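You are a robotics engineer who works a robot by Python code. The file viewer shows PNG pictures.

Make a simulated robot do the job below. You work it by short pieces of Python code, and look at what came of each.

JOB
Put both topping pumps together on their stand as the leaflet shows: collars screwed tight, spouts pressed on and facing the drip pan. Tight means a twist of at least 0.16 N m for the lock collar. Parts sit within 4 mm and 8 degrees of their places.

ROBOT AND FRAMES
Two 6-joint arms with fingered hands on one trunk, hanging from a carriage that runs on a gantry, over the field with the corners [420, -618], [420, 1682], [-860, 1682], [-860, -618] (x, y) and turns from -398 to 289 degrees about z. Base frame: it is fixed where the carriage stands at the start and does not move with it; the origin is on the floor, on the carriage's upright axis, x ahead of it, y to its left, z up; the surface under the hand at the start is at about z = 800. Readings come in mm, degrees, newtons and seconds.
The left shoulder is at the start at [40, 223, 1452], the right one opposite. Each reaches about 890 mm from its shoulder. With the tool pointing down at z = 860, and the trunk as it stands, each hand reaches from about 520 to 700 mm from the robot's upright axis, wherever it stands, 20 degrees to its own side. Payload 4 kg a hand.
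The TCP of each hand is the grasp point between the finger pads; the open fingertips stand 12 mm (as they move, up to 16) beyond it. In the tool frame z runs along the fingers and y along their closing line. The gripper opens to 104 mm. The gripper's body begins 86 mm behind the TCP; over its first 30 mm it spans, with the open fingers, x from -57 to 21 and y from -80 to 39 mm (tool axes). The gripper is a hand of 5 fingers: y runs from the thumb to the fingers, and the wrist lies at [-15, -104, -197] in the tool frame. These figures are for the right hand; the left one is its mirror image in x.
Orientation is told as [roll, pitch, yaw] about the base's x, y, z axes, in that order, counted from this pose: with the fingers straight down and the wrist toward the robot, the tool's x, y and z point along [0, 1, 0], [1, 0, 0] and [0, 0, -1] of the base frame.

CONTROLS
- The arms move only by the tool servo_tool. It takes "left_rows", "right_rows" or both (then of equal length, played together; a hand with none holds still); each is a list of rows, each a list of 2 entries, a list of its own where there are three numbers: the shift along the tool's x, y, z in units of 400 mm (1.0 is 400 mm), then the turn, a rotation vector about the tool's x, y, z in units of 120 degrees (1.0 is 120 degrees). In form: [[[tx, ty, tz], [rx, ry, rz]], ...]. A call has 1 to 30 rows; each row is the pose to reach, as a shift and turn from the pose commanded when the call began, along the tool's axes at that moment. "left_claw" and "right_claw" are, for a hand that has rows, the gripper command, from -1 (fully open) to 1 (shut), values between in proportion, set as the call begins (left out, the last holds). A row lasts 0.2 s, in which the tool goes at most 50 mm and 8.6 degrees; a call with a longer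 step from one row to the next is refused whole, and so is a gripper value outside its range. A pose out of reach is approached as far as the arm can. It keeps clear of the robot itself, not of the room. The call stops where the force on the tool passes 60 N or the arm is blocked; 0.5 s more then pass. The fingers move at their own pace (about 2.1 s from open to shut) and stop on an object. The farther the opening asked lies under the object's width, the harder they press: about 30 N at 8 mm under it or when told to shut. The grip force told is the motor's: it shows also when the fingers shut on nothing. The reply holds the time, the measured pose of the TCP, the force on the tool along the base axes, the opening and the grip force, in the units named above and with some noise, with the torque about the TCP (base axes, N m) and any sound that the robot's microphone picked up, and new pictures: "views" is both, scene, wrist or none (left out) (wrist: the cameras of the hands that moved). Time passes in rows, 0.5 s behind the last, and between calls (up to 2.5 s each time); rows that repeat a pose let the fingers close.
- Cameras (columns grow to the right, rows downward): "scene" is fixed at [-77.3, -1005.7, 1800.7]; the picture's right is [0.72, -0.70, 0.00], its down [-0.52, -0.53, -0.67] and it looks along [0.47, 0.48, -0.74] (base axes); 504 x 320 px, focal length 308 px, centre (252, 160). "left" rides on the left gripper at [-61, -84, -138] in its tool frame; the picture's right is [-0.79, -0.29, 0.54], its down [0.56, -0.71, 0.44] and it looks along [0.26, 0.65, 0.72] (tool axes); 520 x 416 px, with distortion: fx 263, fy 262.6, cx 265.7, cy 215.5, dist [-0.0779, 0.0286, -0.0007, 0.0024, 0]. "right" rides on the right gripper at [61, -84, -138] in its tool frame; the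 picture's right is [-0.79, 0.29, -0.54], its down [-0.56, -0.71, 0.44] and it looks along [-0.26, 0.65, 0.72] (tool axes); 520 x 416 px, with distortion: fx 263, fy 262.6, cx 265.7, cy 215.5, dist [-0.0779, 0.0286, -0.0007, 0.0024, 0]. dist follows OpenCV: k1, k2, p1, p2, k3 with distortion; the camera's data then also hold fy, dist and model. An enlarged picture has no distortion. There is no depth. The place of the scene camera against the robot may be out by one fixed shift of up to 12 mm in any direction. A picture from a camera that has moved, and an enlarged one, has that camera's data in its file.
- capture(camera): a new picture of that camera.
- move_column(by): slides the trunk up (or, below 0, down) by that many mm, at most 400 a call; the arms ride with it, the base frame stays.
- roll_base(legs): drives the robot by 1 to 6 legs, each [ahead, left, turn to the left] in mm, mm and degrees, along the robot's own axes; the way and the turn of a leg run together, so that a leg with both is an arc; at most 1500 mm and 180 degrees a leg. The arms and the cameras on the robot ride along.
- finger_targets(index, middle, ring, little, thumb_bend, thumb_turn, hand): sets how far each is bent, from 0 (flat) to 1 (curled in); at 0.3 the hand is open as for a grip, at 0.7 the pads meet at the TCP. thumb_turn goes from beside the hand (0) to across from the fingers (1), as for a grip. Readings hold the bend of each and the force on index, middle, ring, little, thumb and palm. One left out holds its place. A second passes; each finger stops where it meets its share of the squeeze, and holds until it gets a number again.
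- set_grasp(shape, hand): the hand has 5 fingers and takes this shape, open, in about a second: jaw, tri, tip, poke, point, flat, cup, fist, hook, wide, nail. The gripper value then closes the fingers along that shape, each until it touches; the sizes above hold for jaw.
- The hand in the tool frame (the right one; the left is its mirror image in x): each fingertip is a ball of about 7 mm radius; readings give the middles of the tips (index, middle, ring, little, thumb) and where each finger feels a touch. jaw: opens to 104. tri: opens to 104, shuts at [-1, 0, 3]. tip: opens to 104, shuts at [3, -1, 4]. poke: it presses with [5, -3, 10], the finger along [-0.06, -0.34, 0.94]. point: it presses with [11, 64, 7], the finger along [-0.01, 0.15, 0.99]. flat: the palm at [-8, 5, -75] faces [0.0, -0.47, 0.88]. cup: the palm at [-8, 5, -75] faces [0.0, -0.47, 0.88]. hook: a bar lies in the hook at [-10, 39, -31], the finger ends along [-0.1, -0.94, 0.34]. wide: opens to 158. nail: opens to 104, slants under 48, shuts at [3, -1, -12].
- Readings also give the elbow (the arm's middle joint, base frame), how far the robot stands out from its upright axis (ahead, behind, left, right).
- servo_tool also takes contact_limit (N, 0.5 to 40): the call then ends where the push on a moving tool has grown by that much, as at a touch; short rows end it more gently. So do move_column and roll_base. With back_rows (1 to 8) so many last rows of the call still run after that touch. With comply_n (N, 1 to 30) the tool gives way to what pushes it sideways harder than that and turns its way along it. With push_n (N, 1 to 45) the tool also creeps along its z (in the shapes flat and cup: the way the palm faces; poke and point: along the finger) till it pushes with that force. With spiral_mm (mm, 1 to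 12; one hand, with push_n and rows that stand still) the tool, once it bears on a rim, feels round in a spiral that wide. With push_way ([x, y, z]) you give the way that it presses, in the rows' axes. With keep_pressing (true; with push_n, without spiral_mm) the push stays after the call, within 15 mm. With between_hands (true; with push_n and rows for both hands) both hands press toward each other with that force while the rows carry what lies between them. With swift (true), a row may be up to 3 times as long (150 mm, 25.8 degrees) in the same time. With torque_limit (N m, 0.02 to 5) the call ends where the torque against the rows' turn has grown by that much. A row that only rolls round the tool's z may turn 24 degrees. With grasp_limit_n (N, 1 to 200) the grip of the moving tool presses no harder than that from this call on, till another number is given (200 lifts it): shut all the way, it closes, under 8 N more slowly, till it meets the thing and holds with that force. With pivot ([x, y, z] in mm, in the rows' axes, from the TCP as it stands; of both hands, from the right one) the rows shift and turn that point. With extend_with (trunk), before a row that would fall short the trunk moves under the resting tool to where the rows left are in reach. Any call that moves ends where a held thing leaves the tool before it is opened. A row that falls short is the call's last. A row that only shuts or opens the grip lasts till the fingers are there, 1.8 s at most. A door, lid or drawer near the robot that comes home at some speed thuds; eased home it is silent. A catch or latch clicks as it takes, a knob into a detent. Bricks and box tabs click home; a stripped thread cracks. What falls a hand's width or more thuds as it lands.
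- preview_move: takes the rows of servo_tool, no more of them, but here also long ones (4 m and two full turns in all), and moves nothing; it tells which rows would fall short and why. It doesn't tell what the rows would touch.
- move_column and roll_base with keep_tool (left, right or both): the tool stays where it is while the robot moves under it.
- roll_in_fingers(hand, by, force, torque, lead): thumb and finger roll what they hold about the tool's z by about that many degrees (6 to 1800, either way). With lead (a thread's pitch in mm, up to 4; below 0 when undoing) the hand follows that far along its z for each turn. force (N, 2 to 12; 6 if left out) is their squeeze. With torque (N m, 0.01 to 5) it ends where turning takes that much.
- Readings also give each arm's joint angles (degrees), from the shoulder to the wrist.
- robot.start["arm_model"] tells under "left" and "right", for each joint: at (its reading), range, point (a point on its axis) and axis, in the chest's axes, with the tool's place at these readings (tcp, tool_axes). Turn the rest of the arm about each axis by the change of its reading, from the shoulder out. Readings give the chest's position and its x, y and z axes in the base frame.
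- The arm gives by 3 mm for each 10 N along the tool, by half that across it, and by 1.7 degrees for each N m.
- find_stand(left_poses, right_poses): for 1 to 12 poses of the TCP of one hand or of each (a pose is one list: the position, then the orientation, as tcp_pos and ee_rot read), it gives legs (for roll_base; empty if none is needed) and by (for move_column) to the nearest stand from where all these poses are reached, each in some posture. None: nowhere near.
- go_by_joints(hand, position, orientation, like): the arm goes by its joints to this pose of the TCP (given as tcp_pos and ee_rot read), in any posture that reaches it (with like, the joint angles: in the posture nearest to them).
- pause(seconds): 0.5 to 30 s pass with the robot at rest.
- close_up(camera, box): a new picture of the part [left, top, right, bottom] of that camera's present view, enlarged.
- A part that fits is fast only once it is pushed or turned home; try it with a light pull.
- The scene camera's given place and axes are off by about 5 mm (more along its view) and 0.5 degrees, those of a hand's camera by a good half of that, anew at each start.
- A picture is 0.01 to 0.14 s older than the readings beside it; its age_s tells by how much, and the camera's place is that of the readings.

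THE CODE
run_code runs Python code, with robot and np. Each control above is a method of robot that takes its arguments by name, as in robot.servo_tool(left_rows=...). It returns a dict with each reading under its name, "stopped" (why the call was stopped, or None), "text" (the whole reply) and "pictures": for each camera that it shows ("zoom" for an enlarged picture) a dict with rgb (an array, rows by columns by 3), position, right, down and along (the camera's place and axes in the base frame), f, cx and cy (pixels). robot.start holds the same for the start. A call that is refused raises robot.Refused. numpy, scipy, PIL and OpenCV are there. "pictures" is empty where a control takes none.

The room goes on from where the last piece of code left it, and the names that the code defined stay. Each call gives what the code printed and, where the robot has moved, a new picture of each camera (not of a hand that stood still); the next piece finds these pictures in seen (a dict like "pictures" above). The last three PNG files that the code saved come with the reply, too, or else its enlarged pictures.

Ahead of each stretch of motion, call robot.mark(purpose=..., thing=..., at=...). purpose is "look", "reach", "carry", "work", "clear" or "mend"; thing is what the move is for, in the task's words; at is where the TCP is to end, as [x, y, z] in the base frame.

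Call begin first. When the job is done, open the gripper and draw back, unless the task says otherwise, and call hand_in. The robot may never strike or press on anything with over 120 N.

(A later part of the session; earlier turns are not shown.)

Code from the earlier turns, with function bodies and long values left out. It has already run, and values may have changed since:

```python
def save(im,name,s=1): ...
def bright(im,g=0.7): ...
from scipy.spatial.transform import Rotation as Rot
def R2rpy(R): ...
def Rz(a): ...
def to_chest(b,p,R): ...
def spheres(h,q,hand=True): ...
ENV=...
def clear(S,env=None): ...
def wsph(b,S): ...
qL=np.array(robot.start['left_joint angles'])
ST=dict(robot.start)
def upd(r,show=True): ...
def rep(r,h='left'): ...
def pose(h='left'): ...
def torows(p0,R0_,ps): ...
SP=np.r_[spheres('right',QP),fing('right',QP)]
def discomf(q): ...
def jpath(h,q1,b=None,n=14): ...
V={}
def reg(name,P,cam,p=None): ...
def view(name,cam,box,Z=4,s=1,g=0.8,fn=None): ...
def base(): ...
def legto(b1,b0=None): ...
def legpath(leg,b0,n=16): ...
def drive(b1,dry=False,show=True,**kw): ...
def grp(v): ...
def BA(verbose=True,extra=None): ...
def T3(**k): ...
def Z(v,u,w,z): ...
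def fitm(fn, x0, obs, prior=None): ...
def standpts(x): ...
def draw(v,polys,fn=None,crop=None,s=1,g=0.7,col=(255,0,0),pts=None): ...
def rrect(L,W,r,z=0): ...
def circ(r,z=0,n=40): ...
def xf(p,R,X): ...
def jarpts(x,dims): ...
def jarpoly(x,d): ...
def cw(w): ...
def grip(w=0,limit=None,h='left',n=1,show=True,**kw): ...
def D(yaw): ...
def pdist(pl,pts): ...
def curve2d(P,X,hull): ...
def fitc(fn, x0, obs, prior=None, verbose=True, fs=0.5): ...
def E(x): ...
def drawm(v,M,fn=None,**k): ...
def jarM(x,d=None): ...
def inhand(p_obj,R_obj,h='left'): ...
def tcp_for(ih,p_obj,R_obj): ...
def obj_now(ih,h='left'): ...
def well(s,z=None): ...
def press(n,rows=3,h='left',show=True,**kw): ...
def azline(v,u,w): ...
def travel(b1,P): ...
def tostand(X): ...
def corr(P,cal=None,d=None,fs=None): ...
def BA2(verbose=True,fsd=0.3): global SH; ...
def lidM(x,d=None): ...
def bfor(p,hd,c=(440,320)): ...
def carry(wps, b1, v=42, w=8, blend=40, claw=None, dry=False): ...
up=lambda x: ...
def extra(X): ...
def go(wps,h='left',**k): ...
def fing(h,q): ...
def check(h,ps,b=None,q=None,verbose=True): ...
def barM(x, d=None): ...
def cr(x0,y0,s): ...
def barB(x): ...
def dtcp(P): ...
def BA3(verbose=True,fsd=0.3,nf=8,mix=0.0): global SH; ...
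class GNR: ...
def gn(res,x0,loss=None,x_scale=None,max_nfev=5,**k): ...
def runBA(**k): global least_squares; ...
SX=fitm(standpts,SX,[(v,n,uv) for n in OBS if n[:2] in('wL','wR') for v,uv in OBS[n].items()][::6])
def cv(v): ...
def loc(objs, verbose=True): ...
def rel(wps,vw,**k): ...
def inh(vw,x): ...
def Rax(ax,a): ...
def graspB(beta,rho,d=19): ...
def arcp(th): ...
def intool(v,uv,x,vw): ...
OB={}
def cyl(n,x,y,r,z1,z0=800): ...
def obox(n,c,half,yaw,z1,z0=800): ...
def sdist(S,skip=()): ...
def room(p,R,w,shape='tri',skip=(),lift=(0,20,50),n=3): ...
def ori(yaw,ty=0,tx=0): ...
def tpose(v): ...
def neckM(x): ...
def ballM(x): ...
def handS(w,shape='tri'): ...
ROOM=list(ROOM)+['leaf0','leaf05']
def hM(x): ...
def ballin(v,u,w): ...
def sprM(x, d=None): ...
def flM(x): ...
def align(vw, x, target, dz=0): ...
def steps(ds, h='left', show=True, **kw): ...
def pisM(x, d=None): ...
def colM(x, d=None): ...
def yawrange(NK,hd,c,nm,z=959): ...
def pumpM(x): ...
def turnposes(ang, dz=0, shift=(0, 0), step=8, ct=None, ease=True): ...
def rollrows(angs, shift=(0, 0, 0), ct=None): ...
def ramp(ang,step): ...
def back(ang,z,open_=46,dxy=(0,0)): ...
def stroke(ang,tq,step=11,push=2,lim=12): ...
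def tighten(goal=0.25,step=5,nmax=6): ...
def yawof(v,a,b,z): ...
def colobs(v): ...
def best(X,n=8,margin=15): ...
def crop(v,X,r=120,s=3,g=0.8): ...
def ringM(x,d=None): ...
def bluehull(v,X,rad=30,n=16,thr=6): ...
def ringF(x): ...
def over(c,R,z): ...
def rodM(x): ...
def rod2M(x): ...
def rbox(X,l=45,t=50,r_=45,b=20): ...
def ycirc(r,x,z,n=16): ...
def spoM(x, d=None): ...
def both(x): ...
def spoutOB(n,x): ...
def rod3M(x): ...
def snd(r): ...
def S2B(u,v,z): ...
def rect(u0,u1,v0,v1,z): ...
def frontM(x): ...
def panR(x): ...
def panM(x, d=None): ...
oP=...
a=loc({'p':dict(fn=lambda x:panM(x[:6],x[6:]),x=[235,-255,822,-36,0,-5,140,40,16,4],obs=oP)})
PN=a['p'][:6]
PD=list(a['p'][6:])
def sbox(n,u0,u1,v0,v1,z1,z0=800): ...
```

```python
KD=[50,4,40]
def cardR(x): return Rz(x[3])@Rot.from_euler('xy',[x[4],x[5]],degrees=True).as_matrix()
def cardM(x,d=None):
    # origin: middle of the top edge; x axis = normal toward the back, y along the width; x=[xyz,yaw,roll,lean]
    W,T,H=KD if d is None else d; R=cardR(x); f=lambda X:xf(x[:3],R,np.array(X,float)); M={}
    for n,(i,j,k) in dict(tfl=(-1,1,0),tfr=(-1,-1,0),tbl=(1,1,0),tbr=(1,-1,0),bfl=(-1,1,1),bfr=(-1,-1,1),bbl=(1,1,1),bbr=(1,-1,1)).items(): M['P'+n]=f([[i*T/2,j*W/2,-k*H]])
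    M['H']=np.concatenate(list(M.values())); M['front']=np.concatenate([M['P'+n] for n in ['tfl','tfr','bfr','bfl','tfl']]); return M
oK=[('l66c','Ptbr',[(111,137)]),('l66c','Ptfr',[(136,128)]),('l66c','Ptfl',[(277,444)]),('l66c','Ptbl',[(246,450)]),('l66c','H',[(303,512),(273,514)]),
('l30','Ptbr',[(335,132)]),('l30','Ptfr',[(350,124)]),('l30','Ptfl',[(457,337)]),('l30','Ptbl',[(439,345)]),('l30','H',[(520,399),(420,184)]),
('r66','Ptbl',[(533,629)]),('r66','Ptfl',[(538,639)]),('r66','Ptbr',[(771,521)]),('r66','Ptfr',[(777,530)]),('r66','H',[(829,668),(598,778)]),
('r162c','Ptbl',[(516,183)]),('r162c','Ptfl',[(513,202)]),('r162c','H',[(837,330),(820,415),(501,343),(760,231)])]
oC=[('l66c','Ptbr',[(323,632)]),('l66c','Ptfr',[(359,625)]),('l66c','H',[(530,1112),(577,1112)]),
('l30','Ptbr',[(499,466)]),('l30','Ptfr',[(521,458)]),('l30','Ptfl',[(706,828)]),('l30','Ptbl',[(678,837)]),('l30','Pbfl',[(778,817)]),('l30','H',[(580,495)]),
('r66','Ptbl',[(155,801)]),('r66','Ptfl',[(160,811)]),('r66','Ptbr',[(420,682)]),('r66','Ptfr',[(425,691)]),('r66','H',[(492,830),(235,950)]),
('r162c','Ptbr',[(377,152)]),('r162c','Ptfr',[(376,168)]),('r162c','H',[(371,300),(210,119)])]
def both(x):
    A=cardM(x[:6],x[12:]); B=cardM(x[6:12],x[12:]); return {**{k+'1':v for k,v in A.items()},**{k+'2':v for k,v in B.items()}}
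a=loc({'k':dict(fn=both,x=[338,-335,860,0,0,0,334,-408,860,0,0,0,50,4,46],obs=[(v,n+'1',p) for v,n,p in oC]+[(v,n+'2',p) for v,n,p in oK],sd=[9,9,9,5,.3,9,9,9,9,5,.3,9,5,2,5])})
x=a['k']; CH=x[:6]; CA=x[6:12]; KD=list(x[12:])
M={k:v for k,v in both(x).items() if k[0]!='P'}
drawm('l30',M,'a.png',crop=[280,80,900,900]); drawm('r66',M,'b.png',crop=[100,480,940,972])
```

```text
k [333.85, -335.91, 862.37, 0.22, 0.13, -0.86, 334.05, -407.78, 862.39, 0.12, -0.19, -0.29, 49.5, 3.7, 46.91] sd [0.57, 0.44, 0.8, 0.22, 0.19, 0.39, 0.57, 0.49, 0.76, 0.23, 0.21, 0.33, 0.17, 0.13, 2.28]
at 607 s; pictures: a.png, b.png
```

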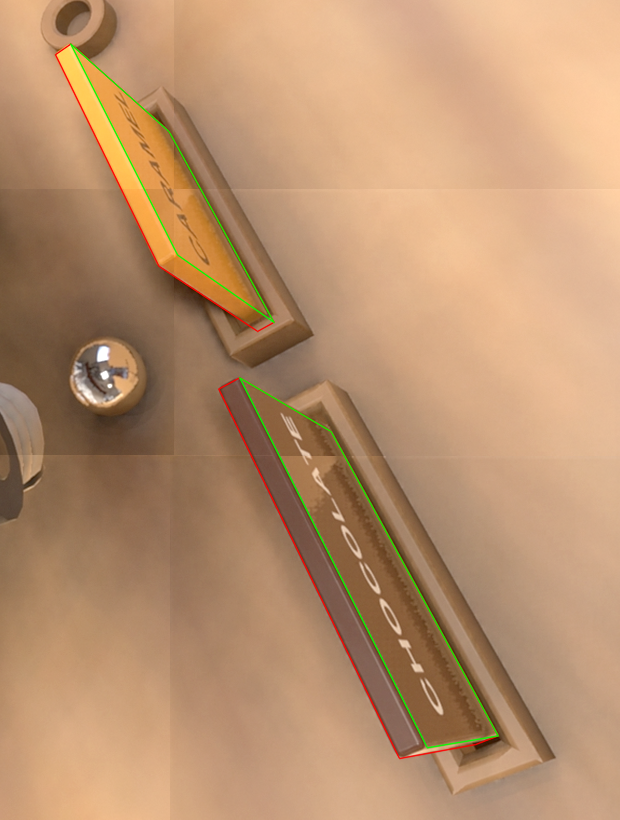

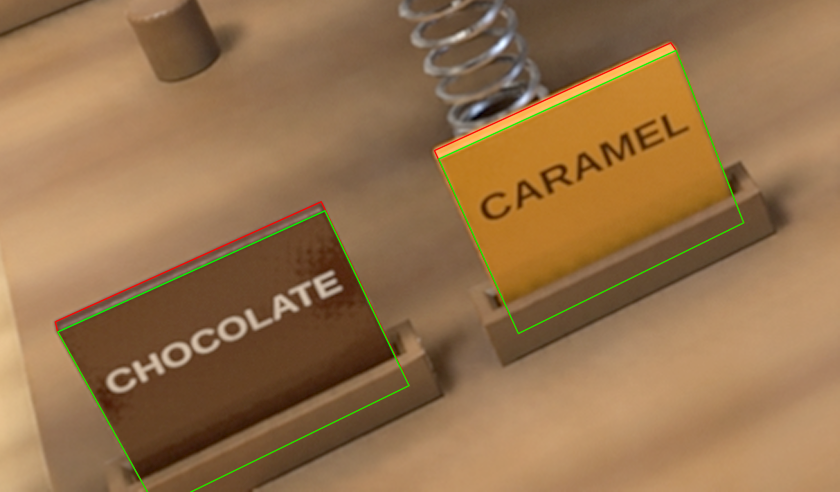

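```python
KD=[49.7,3.8,49.8]
OB['choc']=('b',CH[:2].copy(),np.array([2.,25.]),0,800,862.4); OB['car']=('b',CA[:2].copy(),np.array([2.,25.]),0,800,862.4)
OB['chH']=('b',np.array([334.3,-335.9]),np.array([6.,29.5]),0,800,824); OB['caH']=('b',np.array([334.3,-407.8]),np.array([6.,29.5]),0,800,824)
sbox('panS',-132,-92,-70,70,830.6)
def cardgrip(c,yaw,ty,tx,s,e,shape='tri'):
    # tool pose that pinches the card (top middle c, yaw) at s along it, e under its top
    R=ori(yaw,0,tx) ; R=Rax(Rz(yaw)[:,0],ty)@R
    g=np.array([0.8,-0.3,3.6]) if shape=='tri' else np.array([-3,-0.5,3.6])
    return np.array(c)+Rz(yaw)@[0,s,-e]-R@g,R
def tipsok(ty,s,e,shape,m=4):
    xs=[-7.5,0,8] if shape=='tri' else [0]
    return all(abs(s+x*np.cos(np.radians(ty)))<=25-m and e-x*np.sin(np.radians(ty))>=m for x in xs)
p_,R_=cardgrip([0,0,0],0,30,0,0,0); print(np.round(R_,2))
for shape in ['tri','tip']:
  for side in [1,-1]:
    c=S2B(-78,side*46,862.6+5)
    for tx in [0,-8,-14]:
        out=[]
        for ty in range(-70,71,10):
            bst=None
            for s in range(-21,22,3):
                for e in [5,8,11,14]:
                    if not tipsok(ty,s,e,shape): continue
                    p_,R_=cardgrip(c,22.6,ty,tx,s,e,shape); q=room(p_,R_,6,shape,lift=(0,15),n=1)[0]
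                    if bst is None or q[0]>bst[0]: bst=(q[0],s,e)
            out.append((ty,)+bst)
        print(shape,side,tx,out)
```

```text
[[ 0.   1.   0. ]
 [ 0.9  0.   0.5]
 [ 0.5  0.  -0.9]]
tri 1 0 [(-70, -8.1, 18, 14), (-60, -10.5, 15, 11), (-50, -10.5, 15, 11), (-40, -12.1, 12, 11), (-30, -15.7, -12, 8), (-20, -15.7, -12, 8), (-10, -15.7, -12, 8), (0, -15.7, -12, 5), (10, -15.7, -12, 8), (20, -15.7, -12, 8), (30, -14.9, -12, 8), (40, -10.9, -15, 11), (50, -10.9, -15, 11), (60, -10.9, -15, 11), (70, -13.0, -6, 14)]
tri 1 -8 [(-70, -6.6, 18, 14), (-60, -8.2, 15, 11), (-50, -8.4, 15, 11), (-40, -8.7, 12, 11), (-30, -10.0, -12, 8), (-20, -10.0, -12, 8), (-10, -10.0, -12, 8), (0, -10.0, -6, 5), (10, -10.0, -12, 8), (20, -10.0, -12, 8), (30, -10.0, -6, 8), (40, -8.8, -15, 11), (50, -8.8, -15, 11), (60, -8.8, -15, 11), (70, -9.3, -12, 14)]
tri 1 -14 [(-70, -5.4, 18, 14), (-60, -5.9, 15, 11), (-50, -6.2, 15, 11), (-40, -6.9, -15, 11), (-30, -5.5, -12, 8), (-20, -5.5, -12, 8), (-10, -5.5, -12, 8), (0, -5.5, -12, 5), (10, -5.5, -12, 8), (20, -5.5, -12, 8), (30, -5.5, -12, 8), (40, -6.8, -15, 11), (50, -6.8, -15, 11), (60, -6.5, -15, 11), (70, -6.9, -9, 14)]
tri -1 0 [(-70, -12.6, 9, 14), (-60, -10.9, 9, 11), (-50, -10.5, 15, 11), (-40, -12.1, 12, 11), (-30, -15.7, -12, 8), (-20, -15.7, -12, 8), (-10, -15.7, -12, 8), (0, -15.7, -12, 5), (10, -15.7, -12, 8), (20, -15.7, -12, 8), (30, -14.9, -12, 8), (40, -10.9, -15, 11), (50, -10.9, -15, 11), (60, -10.9, -15, 11), (70, -8.6, -18, 14)]
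tri -1 -8 [(-70, -9.3, 9, 14), (-60, -8.2, 15, 11), (-50, -8.4, 15, 11), (-40, -8.7, 12, 11), (-30, -10.0, -12, 8), (-20, -10.0, -12, 8), (-10, -10.0, -12, 8), (0, -10.0, -6, 5), (10, -10.0, -12, 8), (20, -10.0, -12, 8), (30, -10.0, -6, 8), (40, -8.8, -15, 11), (50, -8.8, -15, 11), (60, -8.8, -15, 11), (70, -6.2, -18, 14)]
tri -1 -14 [(-70, -9.7, -3, 14), (-60, -5.9, 15, 11), (-50, -6.2, 15, 11), (-40, -6.9, -15, 11), (-30, -5.5, -12, 8), (-20, -5.5, -12, 8), (-10, -5.5, -12, 8), (0, -5.5, -12, 5), (10, -5.5, -12, 8), (20, -5.5, -12, 8), (30, -5.5, -12, 8), (40, -6.8, -15, 11), (50, -6.8, -15, 11), (60, -6.5, -15, 11), (70, -4.3, -18, 14)]
tip 1 0 [(-70, -3.3, 21, 5), (-60, -4.1, 21, 5), (-50, -5.0, 21, 5), (-40, -6.1, 21, 5), (-30, -8.7, 21, 5), (-20, -12.2, 21, 5), (-10, -15.9, -21, 5), (0, -10.3, -21, 5), (10, -10.6, -21, 14), (20, -10.1, -21, 5), (30, -10.0, -21, 5), (40, -6.7, -18, 5), (50, -7.1, -15, 5), (60, -7.9, -9, 5), (70, -10.4, -9, 5)]
tip 1 -8 [(-70, -2.1, 18, 5), (-60, -1.0, 21, 5), (-50, -2.2, 21, 5), (-40, -2.9, 21, 5), (-30, -5.2, 21, 5), (-20, -9.3, 21, 5), (-10, -10.2, -21, 5), (0, -9.7, -21, 5), (10, -4.8, -21, 5), (20, -4.8, -21, 5), (30, -4.6, -21, 5), (40, -3.7, -21, 5), (50, -5.1, -21, 5), (60, -6.4, -18, 5), (70, -7.4, -18, 5)]
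tip 1 -14 [(-70, -1.0, 15, 5), (-60, -0.0, 21, 5), (-50, 0.0, 21, 5), (-40, -0.9, 21, 5), (-30, -2.3, 21, 5), (-20, -5.4, 21, 5), (-10, -5.7, -21, 5), (0, -5.7, -21, 5), (10, -2.0, -21, 5), (20, -0.9, -21, 5), (30, -1.4, -21, 5), (40, -2.0, -21, 5), (50, -3.5, -18, 5), (60, -4.4, -18, 5), (70, -5.4, -18, 5)]
tip -1 0 [(-70, -8.8, 3, 5), (-60, -8.8, 6, 5), (-50, -10.4, 9, 5), (-40, -7.2, 21, 5), (-30, -8.7, 21, 5), (-20, -12.2, 21, 5), (-10, -15.9, -21, 5), (0, -10.3, -21, 5), (10, -10.1, -21, 11), (20, -10.1, -21, 5), (30, -10.0, -21, 5), (40, -5.9, -21, 5), (50, -7.1, -21, 5), (60, -7.3, -21, 5), (70, -7.3, -21, 5)]
tip -1 -8 [(-70, -4.8, 9, 5), (-60, -4.8, 12, 5), (-50, -4.7, 15, 5), (-40, -2.9, 21, 5), (-30, -5.2, 21, 5), (-20, -9.3, 21, 5), (-10, -10.2, -21, 5), (0, -9.7, -21, 5), (10, -4.8, -21, 5), (20, -4.8, -21, 5), (30, -4.6, -21, 5), (40, -3.7, -21, 5), (50, -5.1, -21, 5), (60, -5.8, -21, 5), (70, -5.8, -21, 5)]
tip -1 -14 [(-70, -4.3, -3, 5), (-60, -1.1, 12, 5), (-50, -0.2, 21, 5), (-40, -0.9, 21, 5), (-30, -2.3, 21, 5), (-20, -5.4, 21, 5), (-10, -5.7, -21, 5), (0, -5.7, -21, 5), (10, -2.0, -21, 5), (20, -0.9, -21, 5), (30, -1.4, -21, 5), (40, -2.0, -21, 5), (50, -3.5, -21, 5), (60, -4.4, -21, 5), (70, -4.4, -21, 5)]
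at 607 s; pictures: none, as the robot has not moved
```

```python
def edgegrip(c,yaw,lean,e,g=(-4,-0.5,3.6),dyaw=0):
    R=Rax(Rz(yaw)[:,1],-lean)@ori(yaw-90+dyaw,0,0)
    return np.array(c,float)+[0,0,-e]-R@np.array(g,float),R
print(np.round(edgegrip([0,0,0],0,40,0)[1],2))
for lean in [30,35,40,45,50,55]:
    for e in [7,12]:
        o=[]
        for side in [1,-1]:
            p_,R_=edgegrip(S2B(-78,side*46,862.6),22.6,lean,e); o.append(room(p_,R_,56,'tip',lift=(0,15,28),n=2))
        p_,R_=edgegrip(CH[:3],0,lean,e); o.append(room(p_,R_,56,'tip',lift=(0,15,28),n=1,skip=('choc',)))
        p_,R_=edgegrip(CA[:3],0,lean,e); o.append(room(p_,R_,56,'tip',lift=(0,15,28),n=1,skip=('car',)))
        print(lean,e,o)
ENV['spL']=([470,87,1003],[509,126,1033]); ENV['tubeL']=([383,58,1006],[472,103,1027]); ENV.pop('rodL',None); ENV.pop('rodR',None)
for hd in [-15,-25,-35,-45]:
    Rg=ori(50,0,0); b1=bfor(PN,hd,(455,350)); print('pan',hd,b1,clear(wsph(b1,SP)),end=' '); check('left',[(over(PN[:3],ori(y,0,0),950),ori(y,0,0)) for y in np.linspace(hd,50,5)]+[(over(PN[:3],Rg,823),Rg)],b1,q=qL)
    Rp=ori(22.6,0,-4); c=S2B(-112,0,0); b2=bfor(c,hd,(455,350)); print('   place',b2,end=' '); check('left',[(over(c,ori(y,0,0),860),ori(y,0,0)) for y in np.linspace(hd,22.6,5)]+[(over(c,Rp,831),Rp)],b2,q=qL)
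```

```text
[[ 0.8  0.   0.6]
 [ 0.  -1.   0. ]
 [ 0.6  0.  -0.8]]
30 7 [[(-7.0, 'lidL'), (-4.5, 'jarL')], [(-8.3, 'tubeL'), (-7.0, 'lidR')], [(2.7, 'car')], [(0.6, 'choc')]]
30 12 [[(-7.0, 'lidL'), (-4.5, 'jarL')], [(-8.7, 'tubeL'), (-7.0, 'lidR')], [(2.7, 'car')], [(-2.6, 'choc')]]
35 7 [[(-1.0, 'lidL'), (0.3, 'tubeL')], [(-3.9, 'tubeR'), (-1.0, 'lidR')], [(3.0, 'car')], [(0.6, 'choc')]]
35 12 [[(-1.0, 'lidL'), (1.5, 'jarL')], [(-1.0, 'lidR'), (-0.2, 'tubeR')], [(3.0, 'car')], [(-2.4, 'choc')]]
40 7 [[(2.5, 'tubeL'), (5.1, 'lidL')], [(-1.6, 'tubeR'), (5.1, 'lidR')], [(3.2, 'car')], [(0.6, 'choc')]]
40 12 [[(5.1, 'lidL'), (6.1, 'tubeL')], [(2.5, 'tubeR'), (5.1, 'lidR')], [(3.2, 'car')], [(-2.0, 'choc')]]
45 7 [[(5.8, 'tubeL'), (7.7, 'wellL')], [(5.3, 'tubeR'), (7.7, 'wellR')], [(3.3, 'car')], [(0.7, 'choc')]]
45 12 [[(7.7, 'wellL'), (10.7, 'tubeL')], [(7.7, 'wellR'), (9.0, 'tubeR')], [(3.3, 'car')], [(-1.5, 'choc')]]
50 7 [[(8.0, 'wellL'), (12.0, 'tubeL')], [(8.0, 'wellR'), (12.7, 'tubeR')], [(3.2, 'car')], [(0.6, 'choc')]]
50 12 [[(8.0, 'wellL'), (12.2, 'panS')], [(8.0, 'wellR'), (15.0, 'panS')], [(3.2, 'car')], [(-0.8, 'choc')]]
55 7 [[(8.4, 'wellL'), (15.4, 'jarL')], [(8.4, 'wellR'), (15.4, 'jarR')], [(3.2, 'car')], [(0.7, 'choc')]]
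55 12 [[(8.4, 'wellL'), (11.9, 'panS')], [(8.4, 'wellR'), (14.8, 'slotR')], [(3.2, 'car')], [(-0.0, 'choc')]]
pan -15 [-287.7 -465.2  -15.  1453. ] (174.0, 'side', 13) check left n 6 ikerr 0.1 margin 21 dq 30 j2min -2 clear (61.0, 'table', 18) q [  5.6  -1.1   0.   65.1 -40.4 -60.   82.5]
   place [-127.8 -198.2  -15.  1453. ] check left n 6 ikerr 0.1 margin 25 dq 30 j2min 2 clear (-42.0, 'jars', 18) q [ -2.1   1.9   0.   74.6 -33.2 -43.4  56.8]
pan -25 [-317.9 -369.8  -25.  1453. ] (243.0, 'sill', 13) check left n 6 ikerr 0.1 margin 20 dq 30 j2min -3 clear (61.0, 'table', 18) q [  8.5  -2.    0.   61.4 -41.9 -65.7  91.6]
   place [-158.  -102.8  -25.  1453. ] check left n 6 ikerr 0.1 margin 23 dq 30 j2min 0 clear (-42.0, 'jars', 18) q [ -0.2   0.2   0.   71.7 -39.9 -48.8  68.5]
pan -35 [-331.1 -270.6  -35.  1453. ] (327.0, 'sill', 13) check left n 6 ikerr 0.2 margin 19 dq 30 j2min -4 clear (61.0, 'table', 18) q [ 11.7  -2.5   0.   57.2 -42.  -71.2 100.4]
   place [-171.2   -3.6  -35.  1453. ] check left n 6 ikerr 0.1 margin 22 dq 30 j2min -1 clear (-42.0, 'jars', 18) q [  2.3  -1.3   0.   68.5 -44.3 -54.8  78.7]
pan -45 [-326.9 -170.7  -45.  1453. ] (391.0, 'table', 20) check left n 6 ikerr 0.0 margin 19 dq 30 j2min -4 clear (61.0, 'table', 18) q [ 15.3  -2.8   0.   52.4 -40.8 -76.3 108.9]
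   place [-166.9   96.4  -45.  1453. ] check left n 6 ikerr 0.2 margin 21 dq 30 j2min -2 clear (-42.0, 'jars', 18) q [  5.3  -2.4   0.   64.7 -46.8 -61.2  87.8]
at 607 s; pictures: none, as the robot has not moved
```

```python
print(ROOM)
GC=np.array([1.0,-0.5,0])
def pangrip(x,tx=-2,dz=-1.5):
    Rn=panR(x); R=Rn@ori(90,0,tx); return np.array(x[:3])+Rn@[0,0,dz]-R@GC,R
pg,Rg=pangrip(PN); print(pg,R2rpy(Rg))
for hd in [-28,-35]:
    b1=bfor(PN,hd,(480,350)); print(b1); check('left',[(pg+[0,0,240],ori(hd+76,0,0)),(pg+[0,0,100],Rg),(pg,Rg)],b1)
print(room(pg,Rg,50,skip=('panS',)))
```

```text
['back', 'side', 'shelf', 'leaf1', 'leaf2', 'leaf3', 'leaf4', 'sill', 'bracket', 'bracket2', 'leaf0', 'leaf05']
[ 243.5 -245.3  823.2] [-4.   2.1 49.9]
[-345.8 -328.6  -28.  1453. ]
check left n 3 ikerr 0.0 margin 15 dq 23 j2min -4 clear (59.0, 'table', 18) q [ 11.8  -1.2   0.   57.9 -39.  -63.8  95.4]
[-351.6 -256.3  -35.  1453. ]
check left n 3 ikerr 0.0 margin 15 dq 25 j2min -4 clear (59.0, 'table', 18) q [ 13.9  -1.7   0.   54.9 -39.6 -67.4 101.9]
[(90.8, 'chH'), (96.0, 'choc'), (137.9, 'car')]
at 607 s; pictures: none, as the robot has not moved
```

```python
def clear(S,env=None):
    env=env or ENV; best=(1e9,None); Ss=None
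    for n,(lo,hi) in env.items():
        X=S[:,:3]
        if n[0]=='@':
            if Ss is None: Ss=tostand(S[:,:3])
            X=Ss
        d=np.linalg.norm(np.maximum(0,np.maximum(np.array(lo)-X,X-np.array(hi))),axis=1)-S[:,3]
        i=d.argmin()
        if d[i]<best[0]: best=(round(float(d[i]),0),n,int(i))
    return best
for k in ['jars','neck1','neck2','spL','spR','tubeL','tubeR']: ENV.pop(k,None)
SPENV={}
for n,s in (('L',1),('R',-1)):
    ENV['@jar'+n]=([-57,s*46-30,800],[57,s*46+30,945]); ENV['@well'+n]=([-60,s*46-34,800],[60,s*46+34,865])
    SPENV['@sp'+n]=([-22,s*45-22,940],[22,s*45+22,1032]); SPENV['@tube'+n]=([-116,s*45-6,1006],[0,s*45+6,1027])
robot.mark(purpose='clear',thing='second spout',at=[490,106,1066])
p,R=pose()
r=upd(robot.servo_tool(left_rows=torows(p,R,[(p+[0,0,1.5],R),(p+[0,0,2.5],R)]),left_claw=cw(48)))
p,R=pose()
b1=bfor(PN,-28,(480,350)); T=travel(b1,(np.r_[pg[:2],1068],ori(49,0,0))); print(T[0],R2rpy(T[1]))
go([(p+[0,0,20],R),(p+[0,0,32],R),T],v=30,w=7,blend=6,show=False,claw=cw(50))
ENV.update(SPENV); rep(ST)
view('r166','right',rbox((480,60,1000),55,35,50,35),Z=6,s=1.6)
robot.mark(purpose='reach',thing='drip pan',at=[243,-245,823])
drive(b1,show=False); rep(ST); print(base())
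r=go([(pg+[0,0,42],Rg)],v=42)
view('l167','left',[100,200,460,416],Z=3,s=1.0)
view('r167','right',rbox(PN[:3],70,55,70,40),Z=6,s=1.2)
```

```text
t 608.4 stop: None
  left [489.4, 105.5, 1024.8] [0.0, -0.2, 66.5] F [-0.6, -0.8, 0.2] T [0.01, 0.0, 0.01] w 35.8 g 0.1 ff [0.0, 0.0, 0.1, 0.0, 0.0, 0.0]
  | left joints allow a turn about the tool's z of: [180.0, -40.0]
[ 480.7  107.4 1068. ] [ 0.  0. 67.]
   err [0.7 0.5 0.4] ang 0.35
t 609.7 stop: None
  left [481.4, 107.9, 1068.4] [0.0, -0.3, 66.8] F [0.0, -0.4, -0.4] T [0.0, 0.01, 0.0] w 49.1 g 0.0 ff [0.1, 0.0, 0.0, 0.0, 0.0, 0.0]
  | left joints allow a turn about the tool's z of: [170.0, -20.0]
[159.6 181.1]
leg [-219.8 -261.5  -18. ] {'left': (24.0, '@spL', 19), 'right': (228.0, 'table', 31)} ymin -329 tcp max x 481 end [ 244.2 -245.1 1068.4]
t 612.3 stop: None
  left [242.3, -243.3, 1067.9] [0.1, -0.1, 49.1] F [0.0, -0.6, 0.1] T [-0.01, 0.02, 0.0] w 49.2 g 0.0 ff [0.0, 0.1, 0.0, 0.1, 0.0, 0.0]
[-346.6 -327.5  -27.8 1451.6]
t 614.3 stop: None
  left [244.9, -243.5, 866.2] [-4.2, 2.0, 50.0] F [0.1, 0.2, -0.4] T [0.03, -0.01, -0.01] w 49.2 g 0.0 ff [0.0, 0.0, 0.1, 0.0, 0.0, 0.0]
  | left joints allow a turn about the tool's z of: [190.0, -80.0]
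   err [1.4 1.8 1. ] ang 0.27
[169.5 245.8]
at 614 s; pictures: scene, right, left, r166.png, l167.png, r167.png
```

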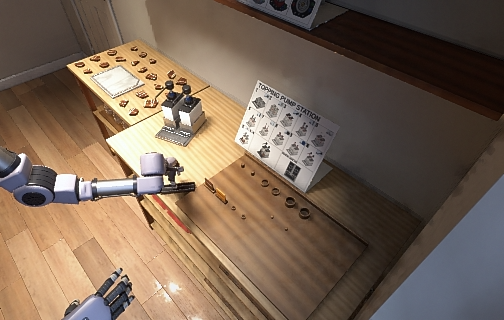

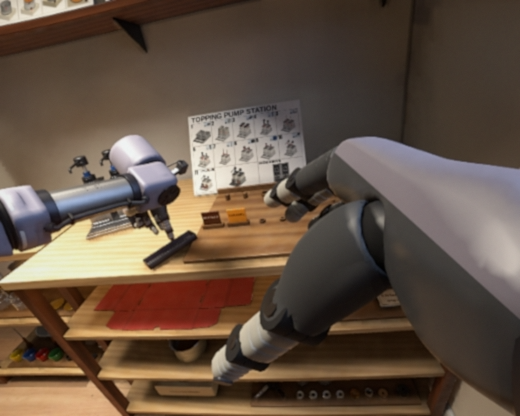

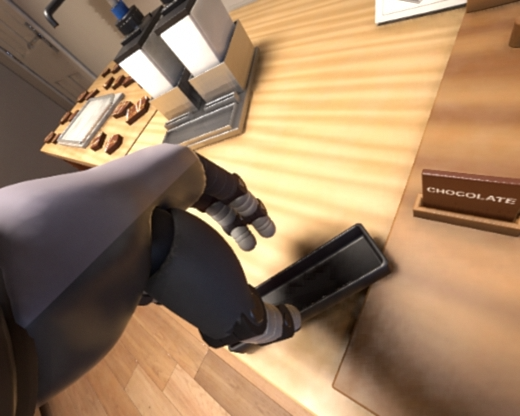

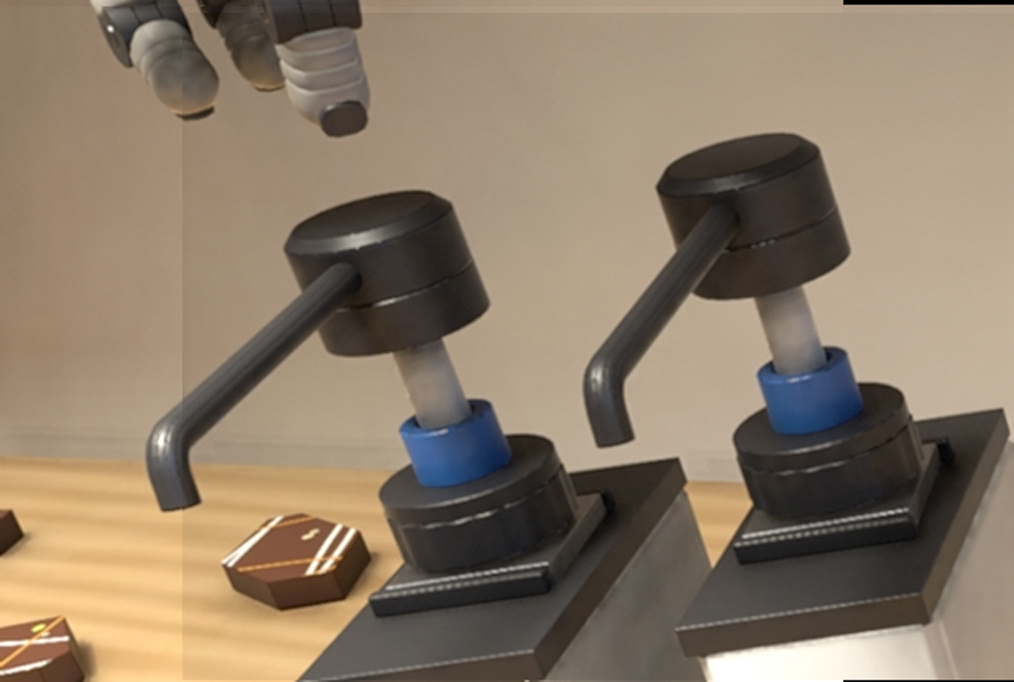

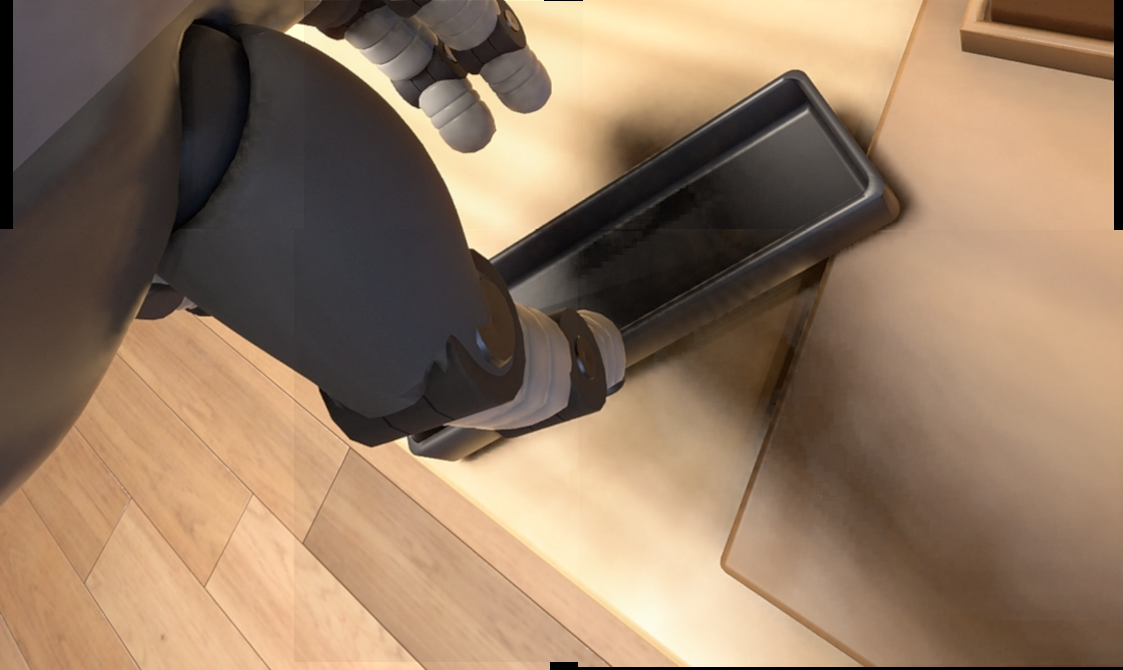

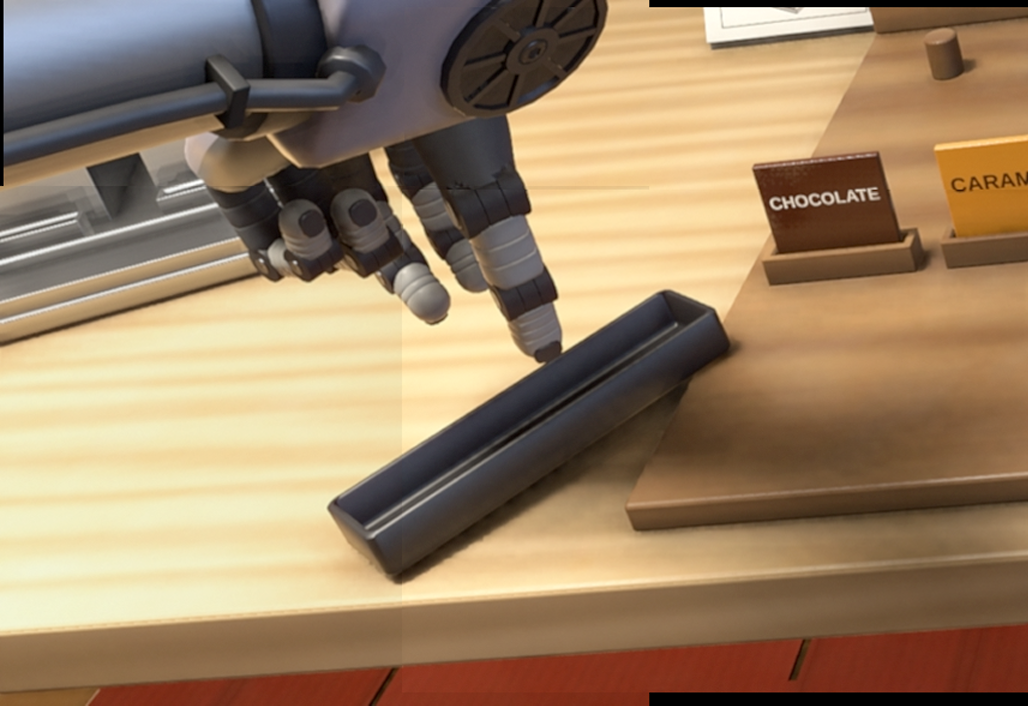

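```python
oP=[('l167','H',[(792,69),(807,77),(840,122),(878,172),(900,205),(896,219),(830,257),(640,361),(500,437),(458,460),(420,456),(408,445),(495,256),(640,163),(780,73)]),
('r167','H',[(668,289),(692,298),(714,308),(731,346),(690,376),(540,480),(398,576),(386,574),(360,545),(328,506),(340,495),(500,392),(600,330)])]
a=loc({'p':dict(fn=panM,x=PN,obs=oP,sd=[3,3,2,2,1,1])}); c=a['p']; print(tpose('l167')[0],pose()[0])
drawm('l167',panM(c),'a.png',crop=[380,40,940,480],s=1.6)
view('l167c','left',[400,150,520,250],Z=5,s=1.2)
```

```text
big res p r167 H [ 0.3  0.1  0.2  0.3  0.5 -0.1 -0.3  0.1  2.3 -0.3  0.  -0.1  0.7]
p [242.53, -245.56, 824.53, -39.8, -4.4, -4.23] sd [0.7, 0.67, 0.75, 0.23, 0.67, 0.31]
[ 246.1 -244.5  865.2] [ 244.9 -243.5  866.2]
at 614 s; pictures: a.png, l167c.png
```

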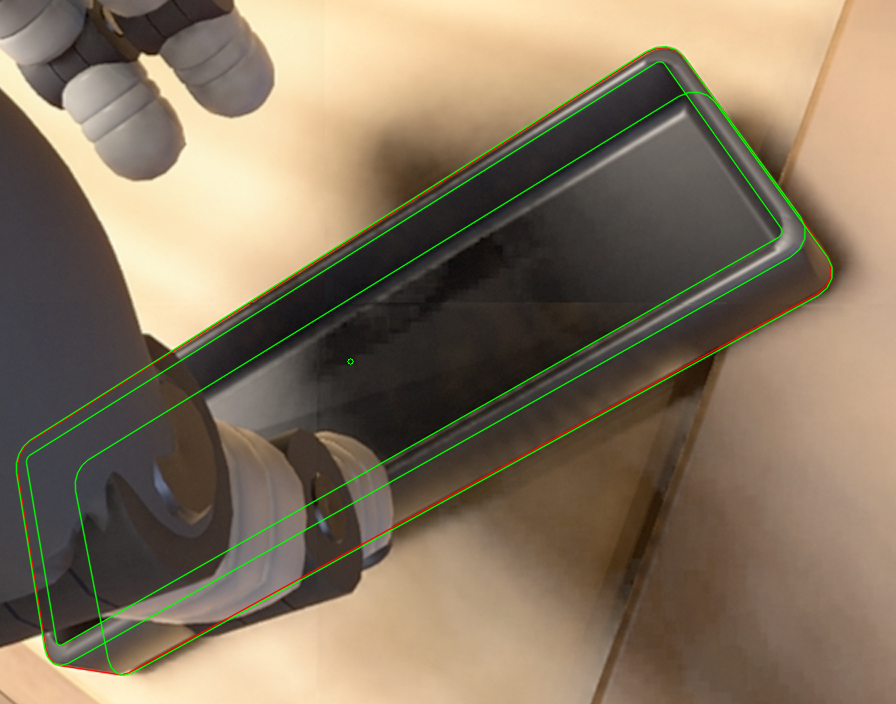

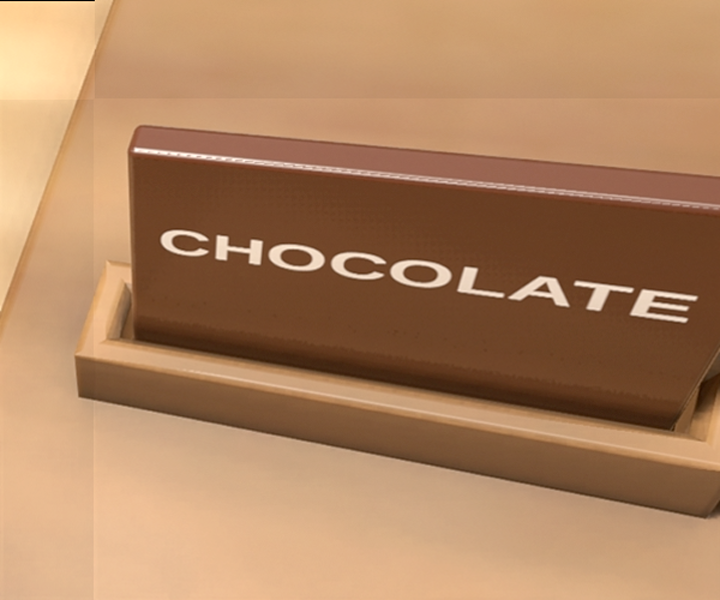

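```python
pg,Rg=pangrip(c,dz=-2.0)
r=rel([(pg+[0,0,18],Rg),(pg,Rg)],'l167',v=14,blend=6,show=False,contact_limit=2.5,claw=cw(53)); rep(r)
r=grip(0,limit=12,n=4)
view('l168','left',[150,190,460,380],Z=4,s=0.9)
view('r168','right',rbox(PN[:3],70,55,70,40),Z=6,s=1.2)
```

```text
err [-1.  -1.2 -0.6] ang 0.22
t 616.6 stop: None
  left [241.5, -246.3, 823.0] [-4.1, 2.3, 50.0] F [-0.1, -0.5, 0.2] T [0.01, 0.0, 0.01] w 52.6 g 0.2 ff [0.0, 0.0, 0.1, 0.0, 0.0, 0.0]
  | left joints allow a turn about the tool's z of: [160.0, -60.0]
t 618.6 stop: None
  left [241.5, -246.3, 823.1] [-4.1, 2.3, 50.0] F [-0.4, -0.6, 0.2] T [-0.02, -0.01, 0.03] w 34.1 g 12.0 ff [5.7, 6.1, 0.0, 0.1, 11.8, 0.0]
  | left_touch: [[-7.7, 20.1, 4.4], [10.4, 19.2, 4.1], -, -, [1.2, -22.1, 3.6]]
  | left joints allow a turn about the tool's z of: [160.0, -60.0]
[169.5 245.8]
at 619 s; pictures: scene, left, l168.png, r168.png
```

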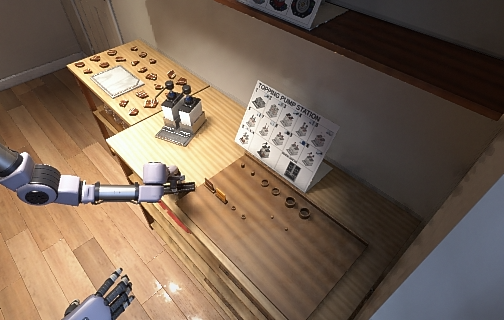

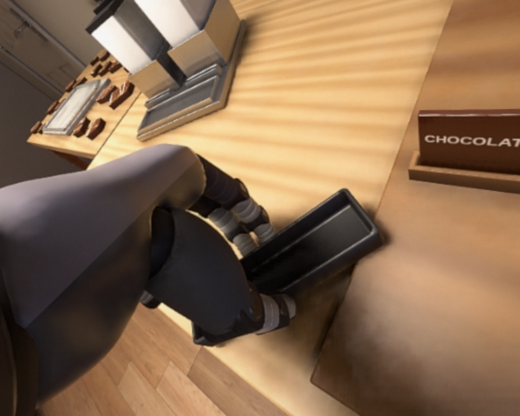

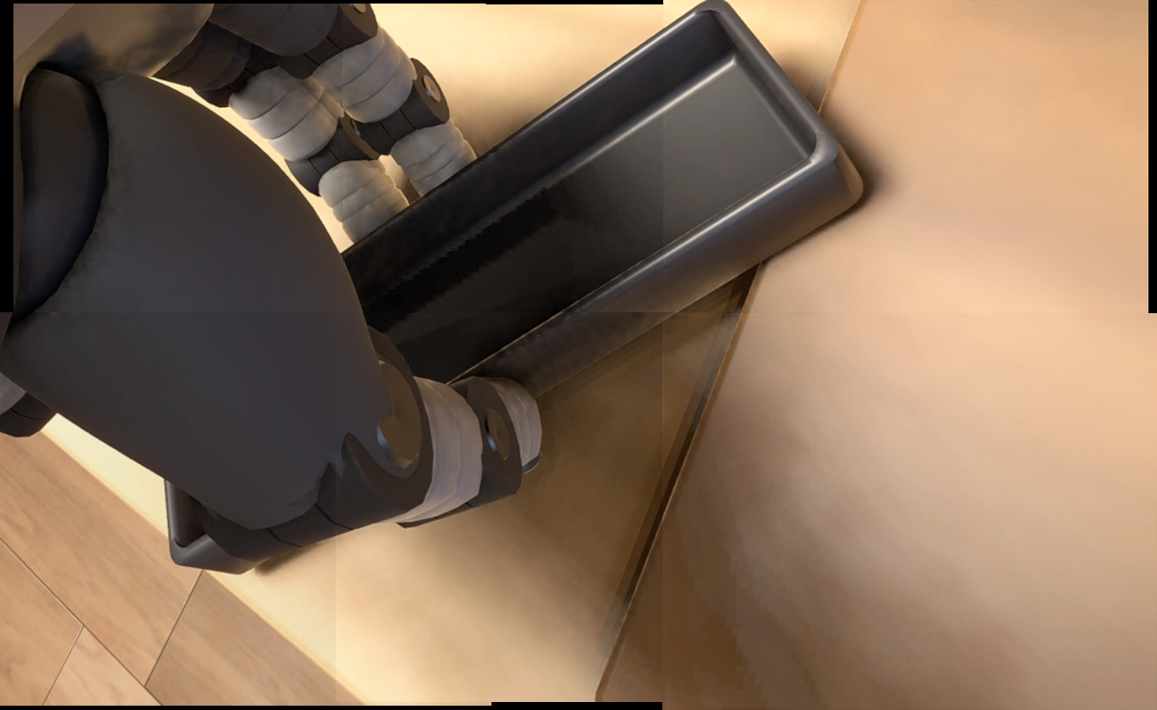

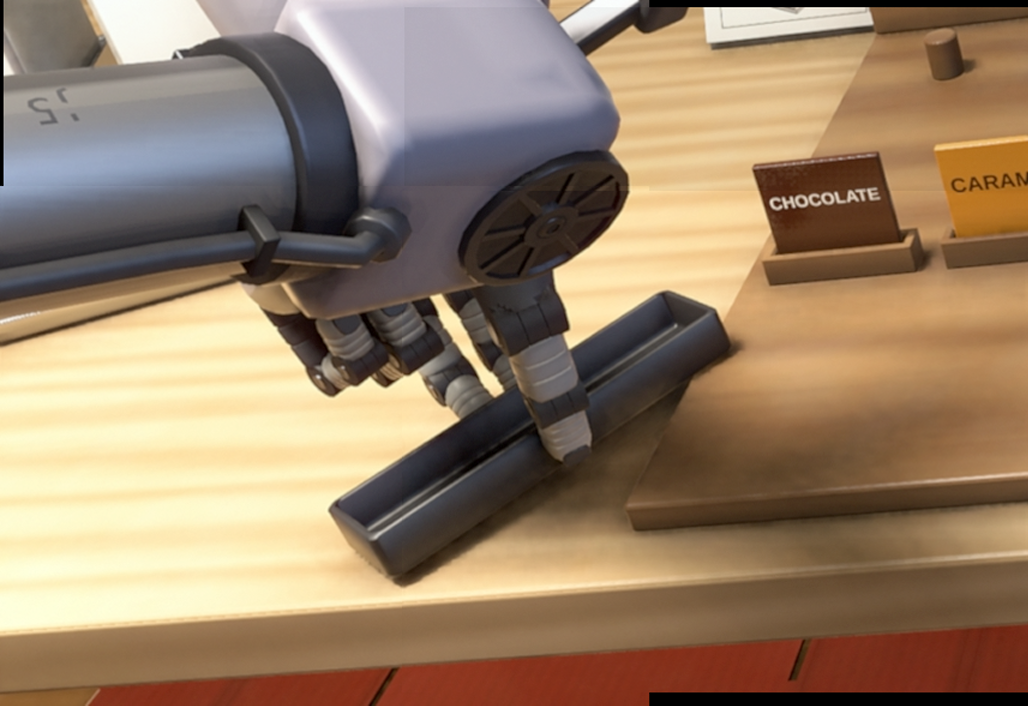

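```python
robot.mark(purpose='carry',thing='drip pan',at=[402,22,831])
OB.pop('panS',None)
p,R=pose(); Rp=ori(22.6,0,-2)
cF=S2B(-112.1,0,830.6); pF=cF+[0,0,-2]-Rp@GC
b2=bfor(cF,-35,(455,350)); pre=pF+Rz(22.6)@[-45,0,45]
T=travel(b2,(pre,Rp)); print(b2,T[0],R2rpy(T[1]))
go([(p+[0,0,22],R),T],v=24,w=6,blend=10,acc=8,show=True)
drive(b2,show=False); rep(ST); print(base())
r=go([(pF+Rz(22.6)@[-6,0,24],Rp),(pF+[0,0,19],Rp)],v=18,blend=8,acc=8,contact_limit=3)
view('l169','left',[170,165,440,375],Z=5,s=0.85)
view('r169','right',rbox(cF,60,40,60,30),Z=6,s=1.5)
```

```text
[-171.3   -3.6  -35.  1453. ] [ 180.6 -253.5  873.6] [ 0.  -2.  29.8]
t 620.6 stop: None
  left [181.3, -253.1, 873.7] [0.0, -1.9, 29.8] F [-0.3, -0.3, -0.4] T [0.01, -0.01, -0.01] w 34.1 g 11.7 ff [5.7, 6.0, 0.1, 0.0, 11.9, 0.0]
  | left_touch: [[-7.4, 20.5, 4.1], [9.9, 19.1, 3.8], -, -, [0.8, -20.9, 2.7]]
  | left joints allow a turn about the tool's z of: [230.0, -110.0]
   err [0.7 0.4 0.1] ang 0.10
leg [-18.9 368.4  -7.2] {'left': (15.0, '@tubeL', 18), 'right': (259.0, 'table', 25)} ymin -328 tcp max x 362 end [362.3   4.4 873.7]
t 623.2 stop: None
  left [362.1, 5.0, 873.8] [-0.1, -1.9, 23.0] F [0.3, 0.5, -0.5] T [0.03, 0.04, -0.02] w 34.5 g 11.7 ff [6.0, 6.5, 0.1, 0.1, 12.5, 0.0]
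  | left_touch: [[-7.6, 20.0, 4.7], [9.7, 18.5, 4.5], -, -, [-0.5, -22.0, 3.3]]
[-172.6   -5.5  -34.8 1452.3]
Traceback (most recent call last):
  File "code274", line 9, in <module>
    r=go([(pF+Rz(22.6)@[-6,0,24],Rp),(pF+[0,0,19],Rp)],v=18,blend=8,acc=8,contact_limit=3)
  File "code63", line 5, in go
    p0=pose(h)[0]; r=_go(wps,h=h,**k)
                     ~~~^^^^^^^^^^^^^
  File "code17", line 58, in go
    if e>3 or worst[0]<5: raise Exception('unsafe path %s %s %s'%(e,mm,worst))
                          ^^^^^^^^^^^^^^^^^^^^^^^^^^^^^^^^^^^^^^^^^^^^^^^^^^^^
Exception: unsafe path 0.09733507648234936 17.30323784121481 (-4.0, '@jarL', 18)
at 623 s; pictures: scene, right, left
```

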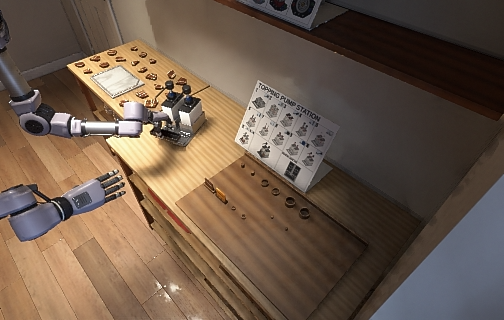

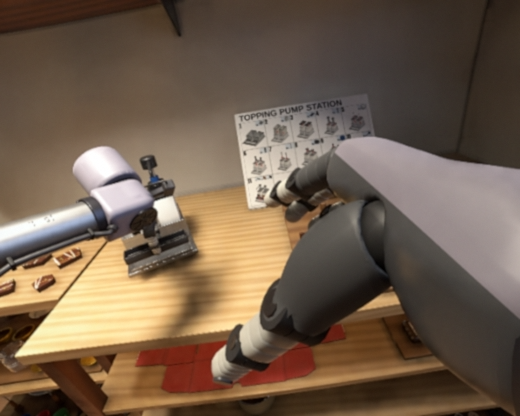

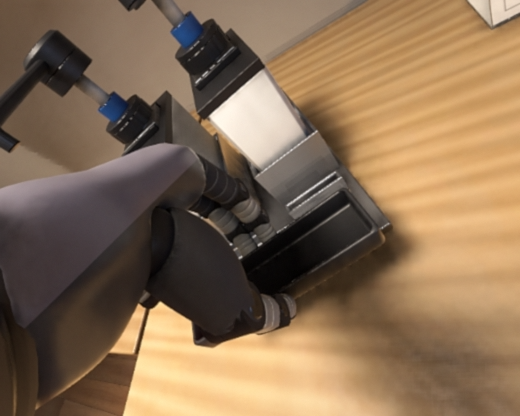

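```python
print(np.round(spheres('left',ST['left_joint angles'])[14:],0)); print(to_chest(base(),*pose())[0])
for q in [pose()[0],pF+Rz(22.6)@[-20,0,32],pF+Rz(22.6)@[-6,0,24],pF+[0,0,19],pF]: print(room(q,Rp,34,lift=(0,),n=5,skip=('plate',)))
view('l169','left',[170,140,420,365],Z=5,s=0.85)
view('r169','right',rbox(cF,55,45,55,30),Z=6,s=1.5)
```

```text
[[ 379.  257. -428.   48.]
 [ 383.  262. -431.   42.]
 [ 402.  299. -470.   45.]
 [ 437.  206. -443.   25.]
 [ 427.  337. -493.   42.]]
[ 433.   313.8 -578.5]
[(43.3, 'tubeL'), (52.0, 'tubeR'), (57.6, 'jarR'), (57.7, 'jarL'), (58.3, 'lidL')]
[(32.9, 'wellL'), (32.9, 'wellR'), (33.7, 'jarR'), (33.9, 'slotL'), (33.9, 'slotR')]
[(17.7, 'wellR'), (17.8, 'wellL'), (19.9, 'jarR'), (20.2, 'slotL'), (20.3, 'slotR')]
[(10.8, 'wellR'), (10.9, 'wellL'), (14.0, 'slotL'), (14.0, 'slotR'), (14.1, 'jarR')]
[(1.8, 'slotL'), (1.9, 'slotR'), (7.2, 'wellR'), (7.4, 'wellL'), (14.1, 'jarR')]
[159.9 250.3]
at 623 s; pictures: l169.png, r169.png
```

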